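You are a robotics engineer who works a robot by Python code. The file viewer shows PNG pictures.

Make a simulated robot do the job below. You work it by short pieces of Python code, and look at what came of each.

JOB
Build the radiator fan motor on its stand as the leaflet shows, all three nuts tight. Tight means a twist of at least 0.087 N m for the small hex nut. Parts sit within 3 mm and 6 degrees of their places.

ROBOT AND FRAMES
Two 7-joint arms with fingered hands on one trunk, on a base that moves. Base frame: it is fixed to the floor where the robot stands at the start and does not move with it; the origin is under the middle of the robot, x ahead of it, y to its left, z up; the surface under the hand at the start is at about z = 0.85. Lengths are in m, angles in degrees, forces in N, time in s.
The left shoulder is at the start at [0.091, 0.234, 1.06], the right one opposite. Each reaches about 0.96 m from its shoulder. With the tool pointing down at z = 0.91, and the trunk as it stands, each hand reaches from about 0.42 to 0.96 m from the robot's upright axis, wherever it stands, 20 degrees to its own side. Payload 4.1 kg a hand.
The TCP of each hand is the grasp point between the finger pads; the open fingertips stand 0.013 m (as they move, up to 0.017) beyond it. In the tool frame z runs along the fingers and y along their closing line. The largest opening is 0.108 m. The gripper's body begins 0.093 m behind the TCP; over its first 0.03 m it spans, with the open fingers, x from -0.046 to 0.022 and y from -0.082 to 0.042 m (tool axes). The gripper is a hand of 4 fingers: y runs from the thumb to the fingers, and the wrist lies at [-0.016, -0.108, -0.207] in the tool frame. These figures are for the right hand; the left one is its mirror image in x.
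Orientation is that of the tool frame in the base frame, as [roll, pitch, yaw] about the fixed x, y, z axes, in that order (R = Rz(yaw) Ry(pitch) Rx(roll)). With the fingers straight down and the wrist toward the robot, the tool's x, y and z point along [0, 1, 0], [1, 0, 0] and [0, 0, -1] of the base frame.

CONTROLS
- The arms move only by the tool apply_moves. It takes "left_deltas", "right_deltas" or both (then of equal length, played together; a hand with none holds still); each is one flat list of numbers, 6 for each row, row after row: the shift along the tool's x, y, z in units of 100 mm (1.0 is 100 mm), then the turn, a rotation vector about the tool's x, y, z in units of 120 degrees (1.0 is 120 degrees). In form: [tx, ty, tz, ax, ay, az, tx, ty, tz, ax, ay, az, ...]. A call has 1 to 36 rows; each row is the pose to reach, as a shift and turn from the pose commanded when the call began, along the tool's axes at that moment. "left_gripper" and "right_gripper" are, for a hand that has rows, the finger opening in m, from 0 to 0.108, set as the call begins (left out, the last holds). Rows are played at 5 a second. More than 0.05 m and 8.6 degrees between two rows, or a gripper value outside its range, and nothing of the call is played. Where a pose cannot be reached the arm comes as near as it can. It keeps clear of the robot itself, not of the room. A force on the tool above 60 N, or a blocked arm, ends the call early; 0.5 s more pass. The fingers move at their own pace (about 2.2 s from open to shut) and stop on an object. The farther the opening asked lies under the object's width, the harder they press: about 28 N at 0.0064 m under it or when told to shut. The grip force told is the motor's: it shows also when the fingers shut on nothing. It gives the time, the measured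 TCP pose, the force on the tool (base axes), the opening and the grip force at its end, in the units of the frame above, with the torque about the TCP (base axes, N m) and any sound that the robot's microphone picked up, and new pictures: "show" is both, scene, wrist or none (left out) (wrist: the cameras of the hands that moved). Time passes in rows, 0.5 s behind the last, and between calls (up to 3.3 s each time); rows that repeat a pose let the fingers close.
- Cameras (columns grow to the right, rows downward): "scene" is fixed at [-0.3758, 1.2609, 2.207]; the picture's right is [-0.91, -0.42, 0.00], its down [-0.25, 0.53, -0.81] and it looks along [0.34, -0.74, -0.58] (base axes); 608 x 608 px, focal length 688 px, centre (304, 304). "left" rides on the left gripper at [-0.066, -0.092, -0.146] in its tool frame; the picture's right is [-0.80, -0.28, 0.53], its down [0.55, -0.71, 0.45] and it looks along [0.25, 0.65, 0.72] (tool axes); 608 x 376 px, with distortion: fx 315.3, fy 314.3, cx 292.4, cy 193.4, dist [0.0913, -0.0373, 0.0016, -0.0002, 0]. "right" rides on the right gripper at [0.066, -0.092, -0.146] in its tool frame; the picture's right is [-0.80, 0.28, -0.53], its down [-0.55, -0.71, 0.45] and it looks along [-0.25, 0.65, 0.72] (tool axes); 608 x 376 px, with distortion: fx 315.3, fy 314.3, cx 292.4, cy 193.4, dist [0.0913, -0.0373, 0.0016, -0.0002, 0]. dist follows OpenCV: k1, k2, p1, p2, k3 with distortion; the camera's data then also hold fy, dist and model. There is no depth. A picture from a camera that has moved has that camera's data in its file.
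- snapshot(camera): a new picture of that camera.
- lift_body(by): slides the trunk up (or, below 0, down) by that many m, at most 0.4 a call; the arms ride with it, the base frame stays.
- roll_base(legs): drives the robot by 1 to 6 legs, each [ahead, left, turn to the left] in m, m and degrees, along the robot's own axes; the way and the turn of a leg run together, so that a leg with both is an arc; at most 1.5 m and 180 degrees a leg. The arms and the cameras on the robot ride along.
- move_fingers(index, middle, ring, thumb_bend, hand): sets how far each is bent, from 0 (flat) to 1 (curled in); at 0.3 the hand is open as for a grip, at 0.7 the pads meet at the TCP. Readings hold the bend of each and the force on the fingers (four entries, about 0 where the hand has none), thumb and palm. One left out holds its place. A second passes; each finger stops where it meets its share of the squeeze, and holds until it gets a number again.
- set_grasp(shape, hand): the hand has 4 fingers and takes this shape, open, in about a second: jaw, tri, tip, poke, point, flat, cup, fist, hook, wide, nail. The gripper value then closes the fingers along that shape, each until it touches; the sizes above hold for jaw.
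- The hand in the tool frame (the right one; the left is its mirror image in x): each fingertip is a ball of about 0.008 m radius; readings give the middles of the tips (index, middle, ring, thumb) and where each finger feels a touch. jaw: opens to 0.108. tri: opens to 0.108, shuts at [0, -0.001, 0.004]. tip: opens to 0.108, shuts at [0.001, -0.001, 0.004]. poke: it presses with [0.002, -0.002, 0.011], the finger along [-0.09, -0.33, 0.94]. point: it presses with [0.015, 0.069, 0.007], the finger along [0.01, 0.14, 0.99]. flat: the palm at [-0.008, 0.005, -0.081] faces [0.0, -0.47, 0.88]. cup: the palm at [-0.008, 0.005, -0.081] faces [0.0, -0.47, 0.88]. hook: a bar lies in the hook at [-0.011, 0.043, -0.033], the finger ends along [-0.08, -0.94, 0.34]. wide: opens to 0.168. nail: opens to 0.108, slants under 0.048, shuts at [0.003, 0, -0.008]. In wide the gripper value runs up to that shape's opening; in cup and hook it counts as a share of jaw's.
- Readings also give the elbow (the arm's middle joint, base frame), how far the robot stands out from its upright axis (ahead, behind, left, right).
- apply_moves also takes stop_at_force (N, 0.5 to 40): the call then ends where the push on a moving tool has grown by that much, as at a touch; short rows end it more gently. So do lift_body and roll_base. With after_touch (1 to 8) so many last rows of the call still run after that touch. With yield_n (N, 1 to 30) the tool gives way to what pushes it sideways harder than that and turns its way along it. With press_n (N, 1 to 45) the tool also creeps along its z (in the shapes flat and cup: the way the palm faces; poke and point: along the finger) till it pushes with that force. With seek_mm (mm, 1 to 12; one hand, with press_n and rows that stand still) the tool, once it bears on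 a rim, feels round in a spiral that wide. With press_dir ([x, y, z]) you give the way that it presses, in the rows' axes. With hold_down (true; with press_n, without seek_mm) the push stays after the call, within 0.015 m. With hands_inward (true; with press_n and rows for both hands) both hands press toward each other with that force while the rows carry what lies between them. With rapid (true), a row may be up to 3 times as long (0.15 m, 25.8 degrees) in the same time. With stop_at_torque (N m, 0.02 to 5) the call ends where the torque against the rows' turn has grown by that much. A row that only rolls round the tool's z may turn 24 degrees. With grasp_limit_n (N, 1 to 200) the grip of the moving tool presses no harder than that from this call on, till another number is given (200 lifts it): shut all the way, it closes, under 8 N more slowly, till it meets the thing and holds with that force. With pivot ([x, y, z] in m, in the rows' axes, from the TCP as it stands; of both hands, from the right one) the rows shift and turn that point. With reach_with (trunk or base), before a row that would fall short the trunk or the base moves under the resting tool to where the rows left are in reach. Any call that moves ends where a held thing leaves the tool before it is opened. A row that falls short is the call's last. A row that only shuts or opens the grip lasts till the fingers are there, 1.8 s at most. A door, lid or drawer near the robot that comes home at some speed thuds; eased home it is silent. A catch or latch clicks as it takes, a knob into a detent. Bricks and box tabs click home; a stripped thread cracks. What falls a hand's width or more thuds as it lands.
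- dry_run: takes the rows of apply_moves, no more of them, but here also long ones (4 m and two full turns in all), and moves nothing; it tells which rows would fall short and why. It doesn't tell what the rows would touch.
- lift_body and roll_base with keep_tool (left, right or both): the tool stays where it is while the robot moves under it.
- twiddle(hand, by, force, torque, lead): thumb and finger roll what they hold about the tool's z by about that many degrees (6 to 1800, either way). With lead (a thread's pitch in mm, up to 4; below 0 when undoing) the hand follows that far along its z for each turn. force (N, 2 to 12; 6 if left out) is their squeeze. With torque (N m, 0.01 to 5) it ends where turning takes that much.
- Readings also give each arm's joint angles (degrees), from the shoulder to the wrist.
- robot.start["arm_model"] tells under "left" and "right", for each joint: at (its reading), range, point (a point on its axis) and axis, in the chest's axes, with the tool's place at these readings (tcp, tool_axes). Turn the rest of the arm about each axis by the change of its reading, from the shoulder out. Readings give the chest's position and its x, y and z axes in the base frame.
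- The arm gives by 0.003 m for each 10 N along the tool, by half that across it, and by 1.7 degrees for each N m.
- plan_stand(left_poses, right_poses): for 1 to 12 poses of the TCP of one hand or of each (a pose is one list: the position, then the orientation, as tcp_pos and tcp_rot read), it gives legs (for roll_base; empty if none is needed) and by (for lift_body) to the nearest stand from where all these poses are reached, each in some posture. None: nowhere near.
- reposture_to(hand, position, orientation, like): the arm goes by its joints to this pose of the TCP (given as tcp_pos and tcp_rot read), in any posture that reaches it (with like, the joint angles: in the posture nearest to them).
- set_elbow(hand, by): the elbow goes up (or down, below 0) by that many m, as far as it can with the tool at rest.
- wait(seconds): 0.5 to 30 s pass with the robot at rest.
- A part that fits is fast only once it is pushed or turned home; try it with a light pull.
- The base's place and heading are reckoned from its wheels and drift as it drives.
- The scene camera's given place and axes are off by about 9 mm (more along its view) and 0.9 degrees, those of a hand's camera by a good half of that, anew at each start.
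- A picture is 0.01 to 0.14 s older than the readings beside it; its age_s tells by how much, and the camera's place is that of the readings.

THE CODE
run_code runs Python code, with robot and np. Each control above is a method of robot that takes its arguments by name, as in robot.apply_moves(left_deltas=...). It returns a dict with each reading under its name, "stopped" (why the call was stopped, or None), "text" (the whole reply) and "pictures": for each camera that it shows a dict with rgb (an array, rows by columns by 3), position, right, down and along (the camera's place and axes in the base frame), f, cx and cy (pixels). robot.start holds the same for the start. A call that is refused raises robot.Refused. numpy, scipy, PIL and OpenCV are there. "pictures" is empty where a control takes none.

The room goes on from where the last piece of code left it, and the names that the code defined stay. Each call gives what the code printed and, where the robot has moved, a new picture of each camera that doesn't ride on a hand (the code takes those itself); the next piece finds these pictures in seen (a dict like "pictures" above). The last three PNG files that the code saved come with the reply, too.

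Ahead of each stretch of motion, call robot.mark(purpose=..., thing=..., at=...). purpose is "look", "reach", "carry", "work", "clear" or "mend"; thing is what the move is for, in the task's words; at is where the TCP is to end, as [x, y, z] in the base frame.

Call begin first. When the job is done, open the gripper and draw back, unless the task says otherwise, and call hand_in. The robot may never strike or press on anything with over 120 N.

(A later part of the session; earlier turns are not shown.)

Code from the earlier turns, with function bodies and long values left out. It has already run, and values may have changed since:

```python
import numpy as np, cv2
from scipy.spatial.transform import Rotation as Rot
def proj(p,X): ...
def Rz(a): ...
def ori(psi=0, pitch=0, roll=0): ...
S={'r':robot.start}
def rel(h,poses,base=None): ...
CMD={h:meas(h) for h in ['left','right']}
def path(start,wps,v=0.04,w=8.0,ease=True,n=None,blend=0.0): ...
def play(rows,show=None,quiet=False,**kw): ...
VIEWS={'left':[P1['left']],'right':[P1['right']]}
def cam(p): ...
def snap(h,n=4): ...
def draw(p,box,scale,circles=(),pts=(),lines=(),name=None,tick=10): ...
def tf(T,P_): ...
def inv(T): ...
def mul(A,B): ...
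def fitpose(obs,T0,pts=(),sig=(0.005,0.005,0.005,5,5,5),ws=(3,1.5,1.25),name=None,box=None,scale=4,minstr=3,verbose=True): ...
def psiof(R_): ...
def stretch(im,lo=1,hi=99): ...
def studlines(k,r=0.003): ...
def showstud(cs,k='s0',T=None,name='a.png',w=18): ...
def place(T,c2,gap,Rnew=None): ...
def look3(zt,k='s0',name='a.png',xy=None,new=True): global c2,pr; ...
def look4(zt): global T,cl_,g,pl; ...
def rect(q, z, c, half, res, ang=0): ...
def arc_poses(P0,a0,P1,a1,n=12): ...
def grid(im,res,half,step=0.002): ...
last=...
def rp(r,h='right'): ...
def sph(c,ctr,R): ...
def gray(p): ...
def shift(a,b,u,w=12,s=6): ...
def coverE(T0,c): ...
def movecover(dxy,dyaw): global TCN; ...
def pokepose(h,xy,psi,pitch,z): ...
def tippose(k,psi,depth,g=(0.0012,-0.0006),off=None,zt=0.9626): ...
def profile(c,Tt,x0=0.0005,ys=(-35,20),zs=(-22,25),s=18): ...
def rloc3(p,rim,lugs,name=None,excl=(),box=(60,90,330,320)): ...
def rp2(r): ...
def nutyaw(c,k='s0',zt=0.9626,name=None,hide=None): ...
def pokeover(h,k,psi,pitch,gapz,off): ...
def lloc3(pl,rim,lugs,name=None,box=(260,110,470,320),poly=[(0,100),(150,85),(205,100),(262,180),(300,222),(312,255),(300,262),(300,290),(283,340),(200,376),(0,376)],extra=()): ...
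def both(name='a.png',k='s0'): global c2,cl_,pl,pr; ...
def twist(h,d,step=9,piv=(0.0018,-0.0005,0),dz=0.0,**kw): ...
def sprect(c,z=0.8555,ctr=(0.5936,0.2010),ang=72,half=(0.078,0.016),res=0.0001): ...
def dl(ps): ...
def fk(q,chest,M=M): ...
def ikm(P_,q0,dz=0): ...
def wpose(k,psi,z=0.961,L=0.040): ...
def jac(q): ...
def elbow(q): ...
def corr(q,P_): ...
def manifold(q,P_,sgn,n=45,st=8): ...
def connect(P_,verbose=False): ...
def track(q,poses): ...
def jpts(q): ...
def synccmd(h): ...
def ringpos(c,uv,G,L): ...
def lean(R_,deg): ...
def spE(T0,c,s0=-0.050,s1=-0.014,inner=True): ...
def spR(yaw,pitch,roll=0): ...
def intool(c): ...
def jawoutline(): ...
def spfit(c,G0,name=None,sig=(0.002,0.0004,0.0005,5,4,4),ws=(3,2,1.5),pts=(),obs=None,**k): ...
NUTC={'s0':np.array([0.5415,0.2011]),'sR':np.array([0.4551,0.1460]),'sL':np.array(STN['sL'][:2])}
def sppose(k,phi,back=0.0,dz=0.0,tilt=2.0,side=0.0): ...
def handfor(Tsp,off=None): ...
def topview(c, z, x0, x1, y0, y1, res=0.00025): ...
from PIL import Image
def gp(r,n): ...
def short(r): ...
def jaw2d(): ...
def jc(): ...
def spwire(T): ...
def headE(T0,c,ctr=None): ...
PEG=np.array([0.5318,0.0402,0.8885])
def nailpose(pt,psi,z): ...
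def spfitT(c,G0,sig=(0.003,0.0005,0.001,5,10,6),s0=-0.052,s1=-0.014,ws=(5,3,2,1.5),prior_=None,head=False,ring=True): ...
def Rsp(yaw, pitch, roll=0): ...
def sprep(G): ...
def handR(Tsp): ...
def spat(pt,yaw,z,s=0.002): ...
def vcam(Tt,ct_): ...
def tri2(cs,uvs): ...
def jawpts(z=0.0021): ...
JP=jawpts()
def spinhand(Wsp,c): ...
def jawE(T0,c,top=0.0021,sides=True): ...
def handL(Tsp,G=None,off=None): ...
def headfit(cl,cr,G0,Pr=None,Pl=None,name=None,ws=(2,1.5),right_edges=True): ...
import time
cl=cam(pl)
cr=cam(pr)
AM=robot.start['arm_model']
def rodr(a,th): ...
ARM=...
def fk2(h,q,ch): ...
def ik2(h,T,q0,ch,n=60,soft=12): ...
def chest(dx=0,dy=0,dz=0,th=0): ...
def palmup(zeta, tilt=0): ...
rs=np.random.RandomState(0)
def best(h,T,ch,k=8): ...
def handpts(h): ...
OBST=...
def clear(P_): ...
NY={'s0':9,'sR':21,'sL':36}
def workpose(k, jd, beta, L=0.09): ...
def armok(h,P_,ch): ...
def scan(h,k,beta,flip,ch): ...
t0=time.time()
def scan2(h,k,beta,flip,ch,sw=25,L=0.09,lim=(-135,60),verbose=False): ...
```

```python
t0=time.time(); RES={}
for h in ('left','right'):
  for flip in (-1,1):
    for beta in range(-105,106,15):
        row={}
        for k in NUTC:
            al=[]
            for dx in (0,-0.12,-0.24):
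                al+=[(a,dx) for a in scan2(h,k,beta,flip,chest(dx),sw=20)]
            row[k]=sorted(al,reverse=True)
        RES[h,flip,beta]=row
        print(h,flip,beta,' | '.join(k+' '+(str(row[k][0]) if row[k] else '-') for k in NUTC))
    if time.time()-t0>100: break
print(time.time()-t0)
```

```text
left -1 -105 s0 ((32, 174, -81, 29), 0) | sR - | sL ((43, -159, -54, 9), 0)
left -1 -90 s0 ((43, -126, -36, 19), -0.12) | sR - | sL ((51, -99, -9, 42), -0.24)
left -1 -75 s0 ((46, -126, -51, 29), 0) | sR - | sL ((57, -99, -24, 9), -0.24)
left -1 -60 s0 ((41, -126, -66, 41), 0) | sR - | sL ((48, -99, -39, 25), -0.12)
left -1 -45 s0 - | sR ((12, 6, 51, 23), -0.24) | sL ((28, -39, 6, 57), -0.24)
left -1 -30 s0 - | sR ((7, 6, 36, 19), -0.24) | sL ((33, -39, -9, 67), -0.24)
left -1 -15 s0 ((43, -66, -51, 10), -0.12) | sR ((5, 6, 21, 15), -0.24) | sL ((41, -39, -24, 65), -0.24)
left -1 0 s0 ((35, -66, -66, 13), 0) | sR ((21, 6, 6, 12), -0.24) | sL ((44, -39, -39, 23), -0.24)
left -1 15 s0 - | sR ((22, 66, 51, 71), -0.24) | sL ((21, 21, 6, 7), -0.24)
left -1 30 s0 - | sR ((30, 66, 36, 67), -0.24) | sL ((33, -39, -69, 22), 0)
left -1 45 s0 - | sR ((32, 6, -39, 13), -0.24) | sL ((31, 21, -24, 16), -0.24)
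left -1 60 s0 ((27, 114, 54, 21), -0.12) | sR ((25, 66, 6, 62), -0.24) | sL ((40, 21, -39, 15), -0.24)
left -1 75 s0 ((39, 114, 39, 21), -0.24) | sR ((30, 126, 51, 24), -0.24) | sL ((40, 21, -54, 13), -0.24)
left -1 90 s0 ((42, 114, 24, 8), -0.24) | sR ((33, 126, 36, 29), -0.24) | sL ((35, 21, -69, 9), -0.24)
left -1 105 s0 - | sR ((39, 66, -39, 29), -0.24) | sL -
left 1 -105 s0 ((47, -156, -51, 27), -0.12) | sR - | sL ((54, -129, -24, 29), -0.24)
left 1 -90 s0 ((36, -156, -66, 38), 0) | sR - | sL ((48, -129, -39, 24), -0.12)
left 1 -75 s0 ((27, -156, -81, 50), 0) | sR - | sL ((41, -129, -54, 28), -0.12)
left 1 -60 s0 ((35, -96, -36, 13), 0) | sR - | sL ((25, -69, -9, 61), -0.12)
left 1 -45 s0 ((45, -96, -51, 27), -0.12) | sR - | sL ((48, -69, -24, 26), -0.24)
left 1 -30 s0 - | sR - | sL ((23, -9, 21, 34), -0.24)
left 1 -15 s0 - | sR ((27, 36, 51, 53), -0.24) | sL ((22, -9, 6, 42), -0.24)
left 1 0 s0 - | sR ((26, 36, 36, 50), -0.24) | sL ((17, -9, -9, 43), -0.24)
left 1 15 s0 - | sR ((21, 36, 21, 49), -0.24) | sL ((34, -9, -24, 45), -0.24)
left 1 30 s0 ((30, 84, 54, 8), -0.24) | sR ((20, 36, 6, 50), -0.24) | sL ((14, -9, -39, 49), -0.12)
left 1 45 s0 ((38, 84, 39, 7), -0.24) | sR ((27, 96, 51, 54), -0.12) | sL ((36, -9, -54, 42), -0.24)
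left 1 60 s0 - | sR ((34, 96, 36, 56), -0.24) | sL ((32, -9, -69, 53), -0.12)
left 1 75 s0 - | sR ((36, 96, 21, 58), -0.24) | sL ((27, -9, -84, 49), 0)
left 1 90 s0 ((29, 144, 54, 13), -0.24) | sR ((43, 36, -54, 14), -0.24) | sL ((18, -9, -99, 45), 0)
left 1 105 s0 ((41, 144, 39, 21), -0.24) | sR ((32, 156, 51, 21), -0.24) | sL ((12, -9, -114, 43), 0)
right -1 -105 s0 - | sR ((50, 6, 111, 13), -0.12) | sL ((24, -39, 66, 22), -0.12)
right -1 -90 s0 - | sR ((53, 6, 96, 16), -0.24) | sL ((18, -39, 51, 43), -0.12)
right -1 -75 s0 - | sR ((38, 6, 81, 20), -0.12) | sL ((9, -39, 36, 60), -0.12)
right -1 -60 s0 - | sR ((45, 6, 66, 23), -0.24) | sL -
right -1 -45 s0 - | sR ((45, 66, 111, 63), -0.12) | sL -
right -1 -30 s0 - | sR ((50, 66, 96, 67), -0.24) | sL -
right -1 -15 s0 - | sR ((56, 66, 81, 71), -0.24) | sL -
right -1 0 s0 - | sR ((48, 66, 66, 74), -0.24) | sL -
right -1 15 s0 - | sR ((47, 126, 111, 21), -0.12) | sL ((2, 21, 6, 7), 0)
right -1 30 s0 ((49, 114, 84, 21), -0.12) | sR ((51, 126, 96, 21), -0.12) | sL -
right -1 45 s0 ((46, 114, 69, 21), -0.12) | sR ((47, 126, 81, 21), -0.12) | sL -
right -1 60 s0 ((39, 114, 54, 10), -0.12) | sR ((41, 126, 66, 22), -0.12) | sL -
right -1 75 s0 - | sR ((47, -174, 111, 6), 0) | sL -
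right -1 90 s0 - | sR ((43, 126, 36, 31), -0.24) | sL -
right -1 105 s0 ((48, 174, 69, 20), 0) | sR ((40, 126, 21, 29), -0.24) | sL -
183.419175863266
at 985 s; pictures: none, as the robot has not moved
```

```python
sc=robot.snapshot(camera='scene')['pictures']['scene']
def sproj(X):
    X=np.atleast_2d(X)-np.array(sc['position']); a=X@np.array(sc['along']); return np.c_[sc['cx']+sc['f']*(X@np.array(sc['right']))/a,sc['cy']+sc['f']*(X@np.array(sc['down']))/a]
def stop_(z,x0,x1,y0,y1,res=0.002):
    xs=np.arange(x0,x1,res); ys=np.arange(y1,y0,-res); G=np.stack(list(np.meshgrid(xs,ys))+[np.full((len(ys),len(xs)),z)],-1)
    uv=sproj(G.reshape(-1,3)).reshape(len(ys),len(xs),2).astype(np.float32); im=cv2.remap(np.ascontiguousarray(sc['rgb']),uv[...,0],uv[...,1],cv2.INTER_CUBIC)
    for x in np.arange(np.ceil(x0*10)/10,x1,0.1):
        cv2.putText(im,'%.1f'%x,(int((x-x0)/res),12),0,0.4,(255,0,0),1)
        for y in np.arange(np.ceil(y0*10)/10,y1,0.1): cv2.drawMarker(im,(int((x-x0)/res),int((y1-y)/res)),(255,0,0),cv2.MARKER_CROSS,5,1)
    for y in np.arange(np.ceil(y0*10)/10,y1,0.1): cv2.putText(im,'%.1f'%y,(0,int((y1-y)/res)),0,0.4,(255,0,0),1)
    return im
im=stop_(0.0,-1.0,0.6,-1.2,0.5,0.0015)
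cv2.circle(im,(int((-0.0406+1.0)/0.0015),int((0.5+0.0697)/0.0015)),int(0.289/0.0015),(0,255,0),1)
Image.fromarray(im).save('a.png')
```

```text
at 985 s; pictures: a.png
```

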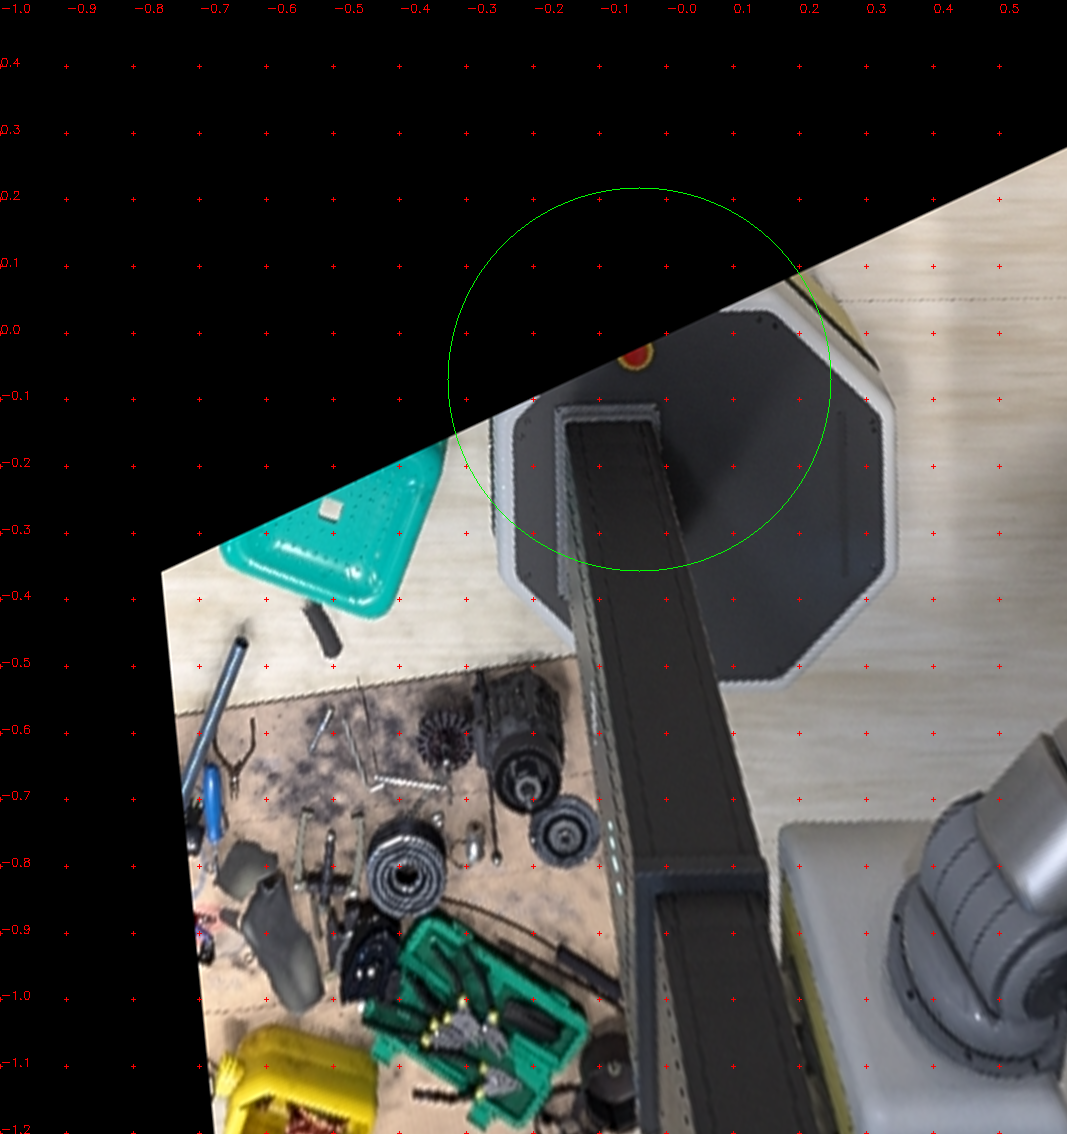

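```python
def armok2(P_,ch):
    w=P_[5]; e=P_[3]; s=P_[1]; fa=np.array([e+(w-e)*t for t in np.linspace(0,1,6)]); ua=np.array([s+(e-s)*t for t in np.linspace(0.5,1,3)]); al=np.vstack([fa,ua])
    def dbox(p):
        d=np.abs(p-(ch[0]+[0,0,-0.05]))-[0.11,0.15,0.17]; return np.linalg.norm(np.maximum(d,0))
    dch=min(dbox(p) for p in np.vstack([fa,ua[1:]]))
    return min(clear(al)-0.05,dch-0.06,min(max(0.368-p[0],p[2]-0.851) for p in al)-0.05)
def chain(h,Ts,ch,k=10):
    res=[]
    for m,q,P_ in best(h,Ts[0],ch,k):
        if armok2(P_,ch)<0: continue
        ms=[m]; ok=True; q1=q
        for T in Ts[1:]:
            q1,err,m2,P2=ik2(h,T,q1,ch,n=30)
            if err>0.002 or armok2(P2,ch)<0: ms.append(-1); break
            ms.append(m2)
        res.append((min(ms),np.round(ms).astype(int).tolist(),q.round().astype(int).tolist()))
    return sorted(res,reverse=True)[:1]
L=0.098
cases={'pick':[(np.array([0.527,0.075,0.895]),ori(8,58))],
 's0':[workpose('s0',j,90,L) for j in (144,124,104)],
 'sLa':[workpose('sL',j,90,L) for j in (51,31,11)],
 'sLb':[workpose('sL',j,90,L) for j in (-9,-24)],
 'sRa':[workpose('sR',j,90,L) for j in (96,76,56)],
 'sRb':[workpose('sR',j,90,L) for j in (36,16)],
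 'sRc':[workpose('sR',j,90,L) for j in (156,136,116)]}
hp=handpts('left')
print({k:[round(clear(tf(T,hp))*1000) for T in v] for k,v in cases.items()})
t0=time.time()
for dy in (0,0.15):
  for dz in (-0.3,-0.15,0,0.15,0.3):
    ch=chest(0,dy,dz); print(dy,dz,' | '.join(k+' '+(str(r_[0][1]) if r_ else '-') for k,r_ in ((k,chain('left',v,ch)) for k,v in cases.items())))
print(time.time()-t0)
```

```text
{'pick': [4], 's0': [7, 21, 21], 'sLa': [-10, -2, 24], 'sLb': [49, 67], 'sRa': [61, 72, 72], 'sRb': [46, 22], 'sRc': [21, 22, 42]}
0 -0.3 pick - | s0 [19, 25, 30] | sLa [30, 37, 28] | sLb [11, -1] | sRa [25, 22, 20] | sRb [28, 33] | sRc [12, 17, 21]
0 -0.15 pick [5] | s0 [24, 30, 26] | sLa [12, 21, 33] | sLb [25, -1] | sRa [8, 3, 1] | sRb [10, 17] | sRc [19, 24, 27]
0 0 pick [14] | s0 [27, 32, 19] | sLa [4, 15, 28] | sLb [36, -1] | sRa [5, -1] | sRb [0, 13] | sRc [23, 28, 21]
0 0.15 pick [32] | s0 [27, 30, 22] | sLa [8, 20, 34] | sLb [43, -1] | sRa [10, -1] | sRb [6, 19] | sRc [20, 21, 22]
0 0.3 pick [41] | s0 [21, 22, 26] | sLa [25, 34, 47] | sLb [42, -1] | sRa [21, 16, 14] | sRb [24, 34] | sRc [22, 21, 20]
0.15 -0.3 pick [21] | s0 [18, 24, 29] | sLa [21, 24, 32] | sLb [31, -1] | sRa [22, 10, 3] | sRb [24, 28] | sRc [11, 17, 21]
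0.15 -0.15 pick [19] | s0 [21, 29, 35] | sLa [8, 10, 16] | sLb [29, -1] | sRa [31, 17, 7] | sRb [7, 11] | sRc [18, 24, 23]
0.15 0 pick [28] | s0 [27, 32, 35] | sLa - | sLb [26, -1] | sRa [25, 9, -1] | sRb - | sRc [20, 27, 32]
0.15 0.15 pick [34] | s0 [25, 30, 33] | sLa - | sLb [32, -1] | sRa [25, 13, -1] | sRb [1, 11] | sRc [23, 26, 25]
0.15 0.3 pick [35] | s0 [23, 23, 23] | sLa [17, 24, 35] | sLb [44, -1] | sRa [24, 29, 18] | sRb [20, 28] | sRc [18, 20, 20]
37.81932330131531
at 985 s; pictures: none, as the robot has not moved
```

```python
cand=[]
for h in ('left','right'):
    for i,v in enumerate(VIEWS[h]):
        if v['reading']['time_s']<365: continue
        try: c=cam(v)
        except Exception: continue
        X=np.array([0.405,0.2,0.93]); uv=proj(c,X)[0]; d=c['position']-X
        if 25<uv[0]<583 and 25<uv[1]<351 and (v['mask'] is None or v['mask'][int(uv[1]),int(uv[0])]>0 or True):
            cand.append((h,i,round(v['reading']['time_s']),uv.round().tolist(),round(np.linalg.norm(d),3),round(np.degrees(np.arctan2(d[1],d[0]))),round(np.degrees(np.arcsin(d[2]/np.linalg.norm(d))))))
last=None
for c_ in cand:
    key=(c_[0],c_[5]//15,c_[6]//10)
    if key!=last: print(c_)
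    last=key
```

```text
Traceback (most recent call last):
  File "code540", line 4, in <module>
    if v['reading']['time_s']<365: continue
       ~~~~~~~~~~~~^^^^^^^^^^
KeyError: 'time_s'
at 985 s; pictures: none, as the robot has not moved
```

```python
cand=[]
for h in ('left','right'):
    for i,v in enumerate(VIEWS[h]):
        ts=v.get('reading',{}).get('time_s',0)
        if ts<365: continue
        try: c=cam(v)
        except Exception: continue
        X=np.array([0.405,0.2,0.93]); uv=proj(c,X)[0]; d=c['position']-X
        if 25<uv[0]<583 and 25<uv[1]<351:
            cand.append((h,i,round(ts),uv.round().tolist(),round(float(np.linalg.norm(d)),3),round(np.degrees(np.arctan2(d[1],d[0]))),round(np.degrees(np.arcsin(d[2]/np.linalg.norm(d))))))
last=None
for c_ in cand:
    key=(c_[0],c_[5]//15,c_[6]//10)
    if key!=last: print(c_)
    last=key
```

```text
('left', 87, 366, [423.0, 336.0], 0.178, 168, 76)
('left', 140, 686, [500.0, 197.0], 0.19, 78, 64)
('left', 141, 690, [582.0, 182.0], 0.253, 109, 61)
('left', 176, 873, [382.0, 330.0], 0.182, -170, 56)
('left', 183, 890, [460.0, 246.0], 0.193, 144, 52)
('right', 122, 366, [223.0, 62.0], 0.356, -80, 36)
('right', 134, 408, [147.0, 286.0], 0.188, -81, 73)
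('right', 159, 560, [173.0, 217.0], 0.209, -135, 63)
('right', 163, 566, [333.0, 225.0], 0.258, -53, 43)
('right', 168, 643, [161.0, 233.0], 0.193, -148, 66)
('right', 174, 661, [88.0, 180.0], 0.256, -105, 61)
('right', 180, 692, [123.0, 165.0], 0.21, -56, 58)
('right', 188, 706, [208.0, 127.0], 0.237, -54, 47)
('right', 189, 709, [81.0, 316.0], 0.18, -120, 80)
('right', 190, 710, [81.0, 321.0], 0.174, -123, 81)
('right', 192, 713, [87.0, 274.0], 0.177, -104, 74)
('right', 194, 718, [156.0, 176.0], 0.214, -56, 57)
('right', 196, 720, [140.0, 192.0], 0.196, -54, 61)
('right', 200, 725, [130.0, 175.0], 0.202, -50, 59)
('right', 209, 737, [134.0, 111.0], 0.232, -47, 49)
('right', 211, 751, [157.0, 105.0], 0.239, -44, 47)
('right', 225, 858, [130.0, 128.0], 0.242, -47, 52)
('right', 248, 904, [236.0, 62.0], 0.409, -72, 35)
('right', 264, 938, [331.0, 30.0], 0.263, -81, 22)
at 985 s; pictures: none, as the robot has not moved
```

```python
def boxl(x0,x1,y0,y1,z0,z1):
    L_=[np.array([[x0,y0,z],[x1,y0,z],[x1,y1,z],[x0,y1,z],[x0,y0,z]]) for z in (z0,z1)]
    return L_+[np.array([[x,y,z0],[x,y,z1]]) for x in (x0,x1) for y in (y0,y1)]
def plugviews(b):
    ims=[]
    for h,i in (('left',87),('left',183),('right',159),('right',163),('right',248),('right',134)):
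        c=cam(VIEWS[h][i]); X=np.array([0.412,0.2,0.925]); uv=proj(c,X)[0]; w=315*0.04/np.linalg.norm(c['position']-X)
        im=draw(c,(uv[0]-w,uv[1]-w,uv[0]+w,uv[1]+w),300/w,lines=boxl(*b),tick=0); im=cv2.resize(im,(600,600)); ims.append((255*(im/255.)**0.7).astype(np.uint8))
    Image.fromarray(np.vstack([np.hstack(ims[:3]),np.hstack(ims[3:])])).save('a.png')
plugviews((0.400,0.425,0.188,0.212,0.915,0.94))
```

```text
at 985 s; pictures: a.png
```

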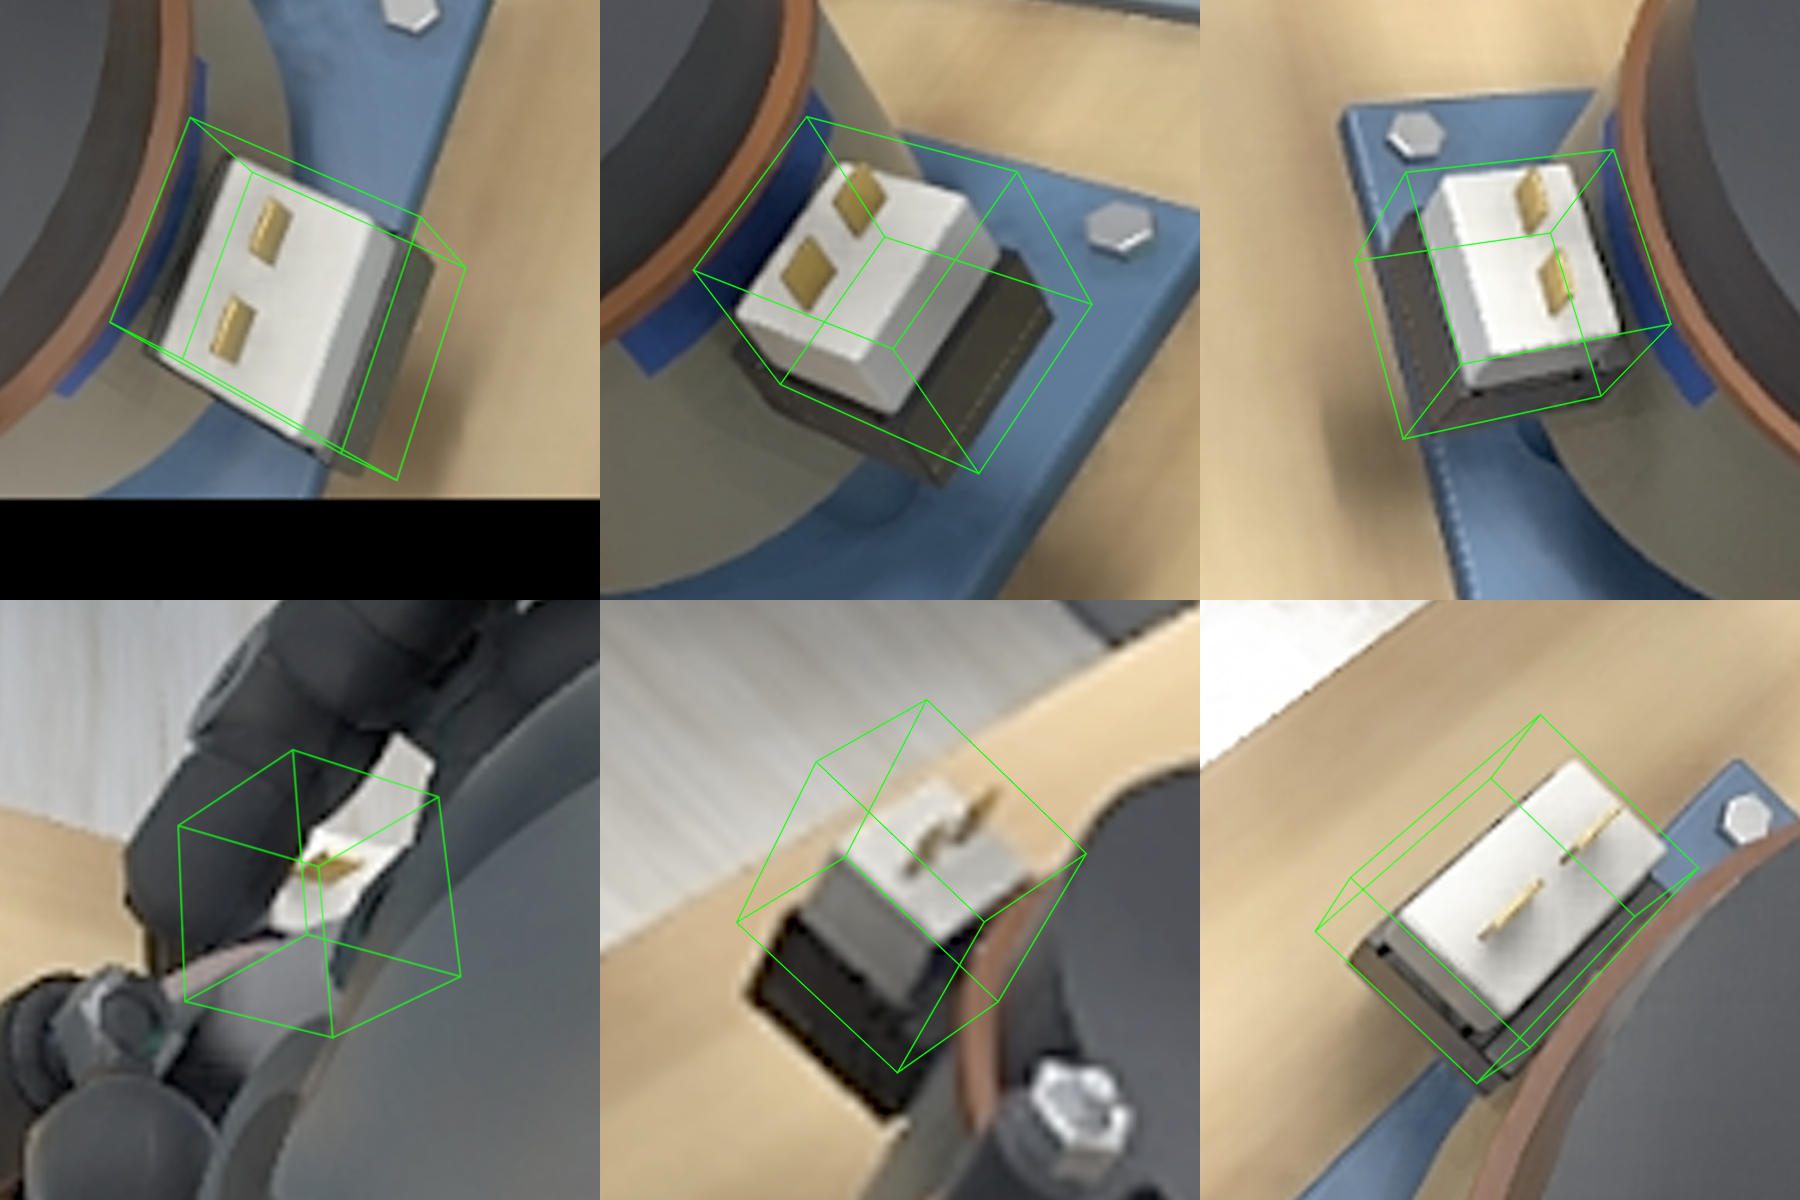

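```python
Pl={'tipA':(408,232),'tipB':(412.5,246.5),'thA':(391,230.7),'apex':(389,236.5),'thB':(395,243.5)}
Pr={'tipA':(204,191.3),'tipB':(194,186),'thA':(209.3,182.7),'apex':(204.5,177.3)}
pts=[(cl,JP[k],v) for k,v in Pl.items()]+[(cr,JP[k],v) for k,v in Pr.items()]
W0=mul(cl['T'],(np.array([-0.005,0,0.003]),Rsp(187,-42,0)))
W=fitpose([],W0,pts=pts,sig=(0.006,0.003,0.006,20,20,20))
W=fitpose([(cl,spE(W,cl,0.012,0.036)[-2:]),(cr,spE(W,cr,0.012,0.036)[-2:])],W,pts=pts,sig=(0.006,0.003,0.006,20,20,20),ws=(2,1.5))
G=spinhand(W,cl); sprep(G); print('pinch in spanner frame',(tf(inv(G),[0,0,-0.0005])*1000).round(1),Rot.from_matrix(W[1]).as_euler('ZYX',degrees=True),'tip',tf(W,[0.07,0,0]))
Image.fromarray(draw(cl,(260,180,460,310),6,lines=spwire(W),tick=10)).save('a.png')
im=draw(cr,(165,65,265,215),7,lines=spwire(W),tick=10); Image.fromarray((255*(im/255.)**0.75).astype(np.uint8)).save('b.png')
```

```text
pose [0.537  0.0163 0.9057] yaw -97.36 zaxis [ -1.63 -28.87] n 18 med px 0.53 sd [0.75 0.57 1.15] [1.14 1.36 0.74]
pose [0.5423 0.0175 0.8995] yaw -102.47 zaxis [ -1.53 -24.04] n 55 med px 0.30 sd [0.42 0.23 0.76] [0.89 1.35 0.82]
  in tool: origin [-2.2  4.3  7.2] yaw 188.9 pitch -38.0 roll -4.4 jaw [-50.4  -5.   45.4]
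pinch in spanner frame [[-6.  -5.   4.8]] [-102.46757397   24.60207173   -3.70295591] tip [[ 0.52859856 -0.04463134  0.87039519]]
at 985 s; pictures: a.png, b.png
```

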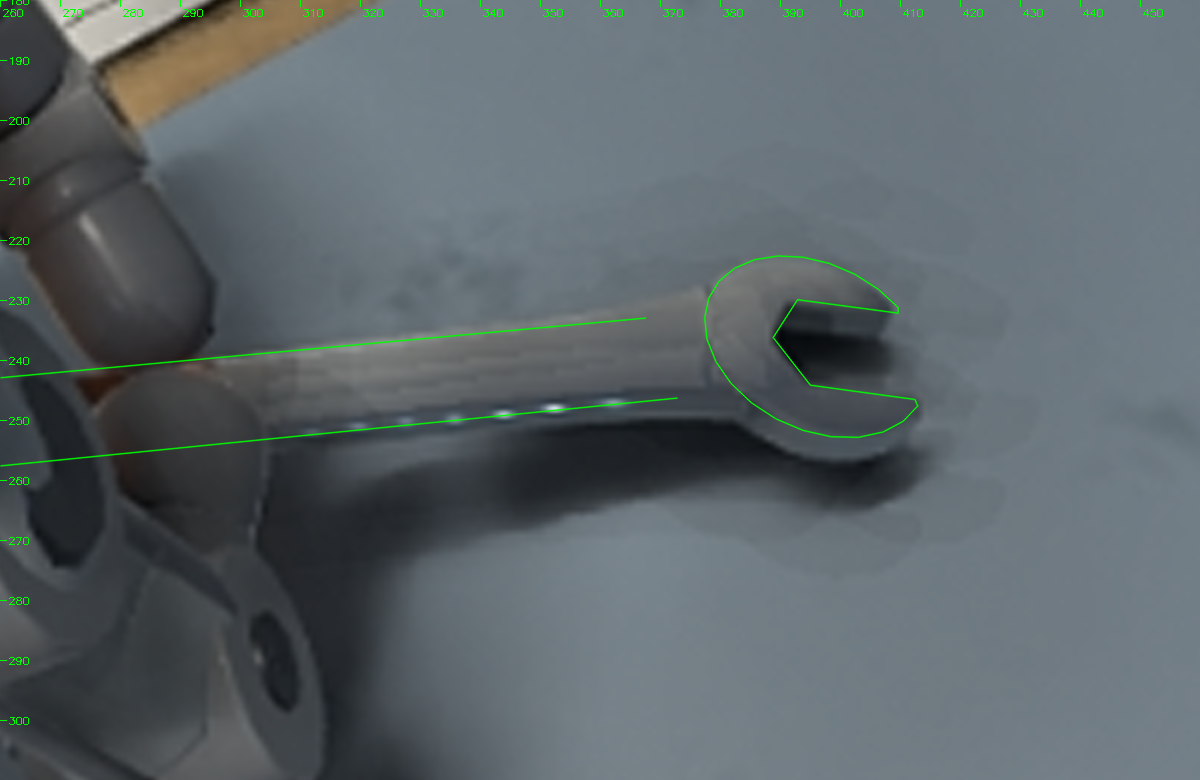

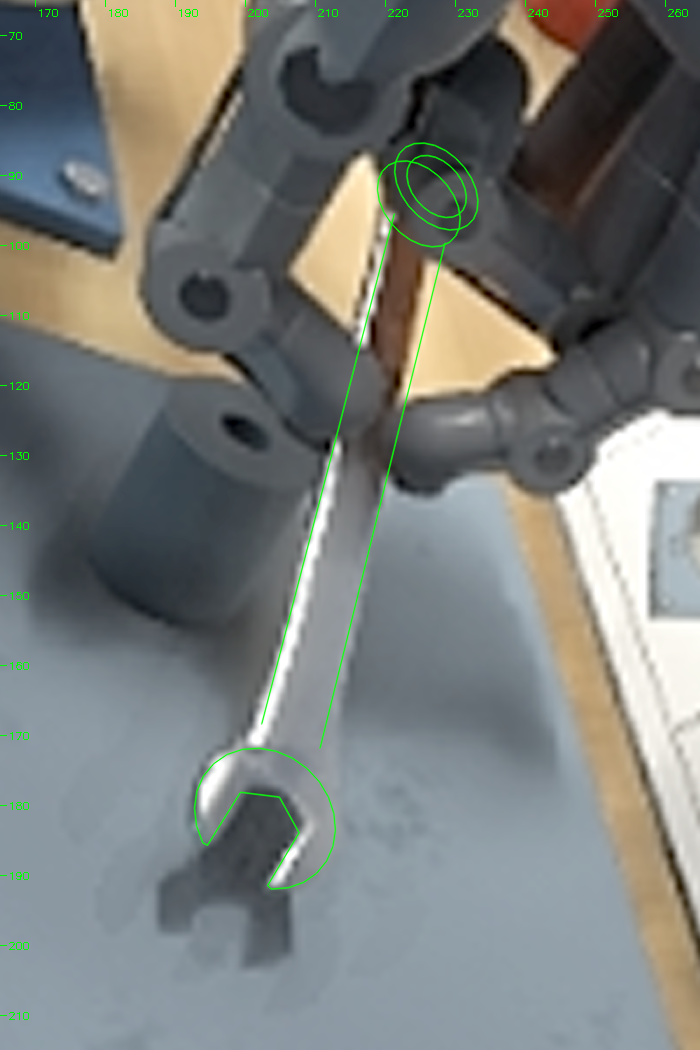

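```python
GL=(np.array([-0.006,0.0,0.001]),Rsp(186,-13.6,0))
def spat2(pt,yaw,z,s): 
    R_=Rz(yaw); return (np.r_[pt[:2],z]-R_@np.array([s,0,0]),R_)
w1=handL(spat2(PEG,-86,0.909,-0.0015)); w2=handL(spat2(PEG,-83,0.899,-0.0015)); w3=handL(spat2(PEG,-83,0.8915,-0.0015))
print(w1[0],w3[0],psiof(w3[1]))
robot.mark(purpose='mend',thing='spanner',at=[float(v) for v in w3[0]])
ps=path(CMD['left'],[w1,w2],v=0.008,w=5,blend=0.5)+path(w2,[w3],v=0.003,ease=False)
t=robot.dry_run(left_deltas=rel('left',ps))['text']; assert t.startswith('every'),t
r=play({'left':ps},quiet=True); rp(r,'left')
pl=snap('left',6); cl=cam(pl); pr=snap('right',6); cr=cam(pr)
Wg=spat2(PEG,-83,0.8902,-0.0015)
Image.fromarray(draw(cl,(240,160,460,310),6,lines=spwire(Wg),circles=[(*PEG,0.013)],tick=10)).save('a.png')
im=draw(cr,(160,65,265,215),7,lines=spwire(Wg),circles=[(*PEG,0.013)],tick=10); Image.fromarray((255*(im/255.)**0.75).astype(np.uint8)).save('b.png')
```

```text
[0.53115801 0.04448016 0.90976884] [0.53092483 0.04442473 0.89226884] 13.171769895391606
t 987.1 stop None p [0.533  0.0461 0.8926] psi 13.1 F [0.1, 0.2, 0.3] T [0.04, 0.0, -0.01] open 0.0009 gf 3.0 ff [3.8, 0.1, 0.1, 0.0, 3.0, 0.0] 
   touch [[-0.0016, 0.0056, 0.0008], None, None, [0.0012, -0.0051, -0.0015]] tips [[-0.0022, 0.0092, -0.0075], [-0.0015, -0.0082, -0.0085]] gap 17.4
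at 987 s; pictures: scene, a.png, b.png
```

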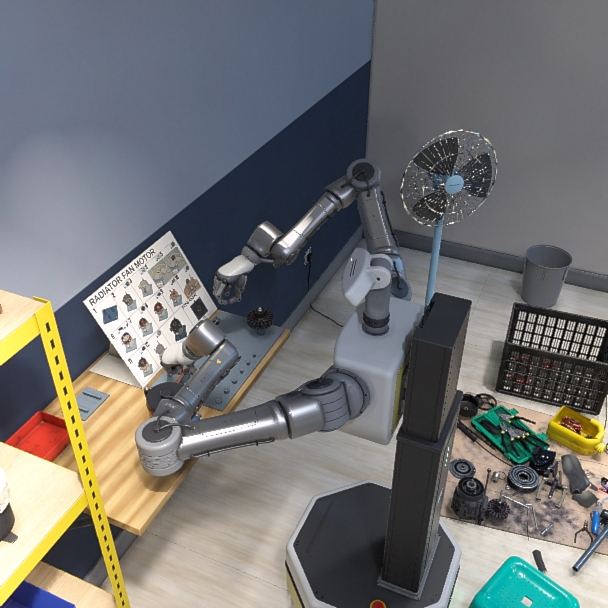

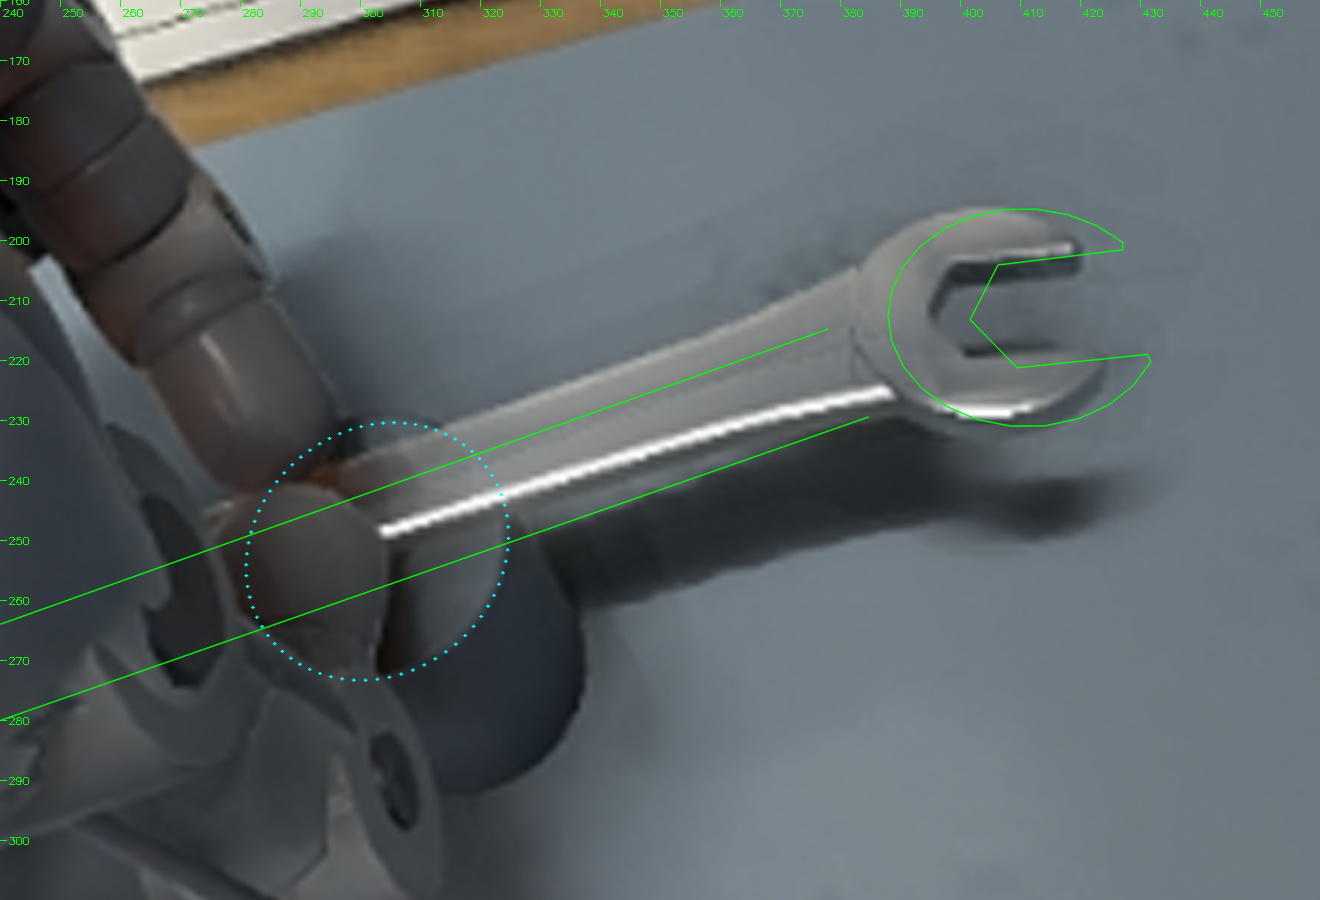

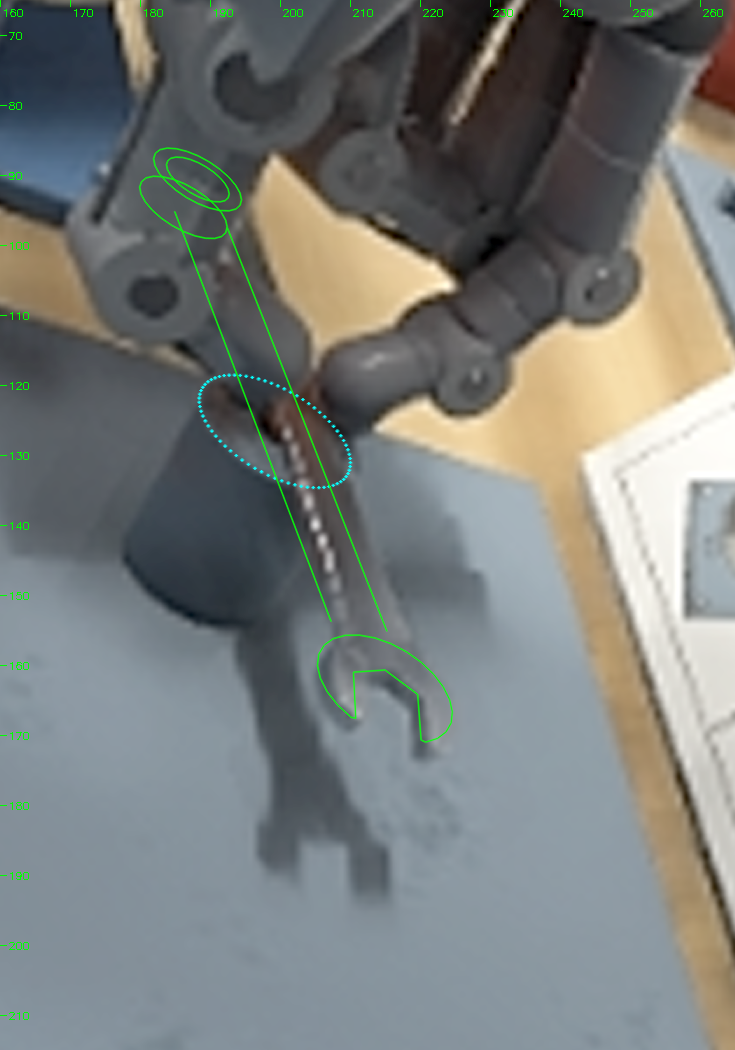

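```python
p_,R_=CMD['left']; p2=p_+[-0.0012,0,-0.0018]
r=play({'left':[(p2,R_)]*1},quiet=True); rp(r,'left')
robot.mark(purpose='clear',thing='spanner',at=[float(p2[0]),float(p2[1]),0.92])
ps=[(p2,R_)]*2+[(p2+[0,0,0.003],R_),(p2+[0,0,0.010],R_),(p2+[-0.002,0.002,0.024],R_)]
r=play({'left':ps},quiet=True,left_gripper=0.026); rp(r,'left')
pl=snap('left',8); cl=cam(pl); pr=snap('right',8); cr=cam(pr)
Wg=(np.array([0.533,0.0425,0.8902]),Rz(-83))
Image.fromarray(draw(cl,(260,180,480,330),6,lines=spwire(Wg),circles=[(*PEG,0.013)],tick=10)).save('a.png')
im=draw(cr,(160,65,265,185),9,lines=spwire(Wg),circles=[(*PEG,0.013)],tick=10); Image.fromarray((255*(im/255.)**0.75).astype(np.uint8)).save('b.png')
```

```text
t 987.6 stop None p [0.5323 0.045  0.8913] psi 13.1 F [0.7, -0.2, 2.1] T [0.02, 0.0, 0.04] open 0.0023 gf 2.7 ff [6.0, 0.0, 0.0, 0.0, 2.8, 0.0] 
   touch [[-0.0004, 0.0048, -0.0009], None, None, [0.0008, -0.0053, -0.0007]] tips [[-0.0022, 0.0092, -0.0075], [-0.0022, -0.0097, -0.0092]] gap 18.9
t 990.1 stop None p [0.529  0.0476 0.914 ] psi 13.1 F [-0.4, -0.9, 0.5] T [0.0, -0.02, 0.01] open 0.0279 gf 0.1 ff [0.0, 0.1, 0.1, 0.0, 0.1, 0.0] 
   touch None tips [[-0.0014, 0.0209, -0.008], [-0.0011, -0.0219, -0.0094]] gap 42.8
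at 990 s; pictures: scene, a.png, b.png
```

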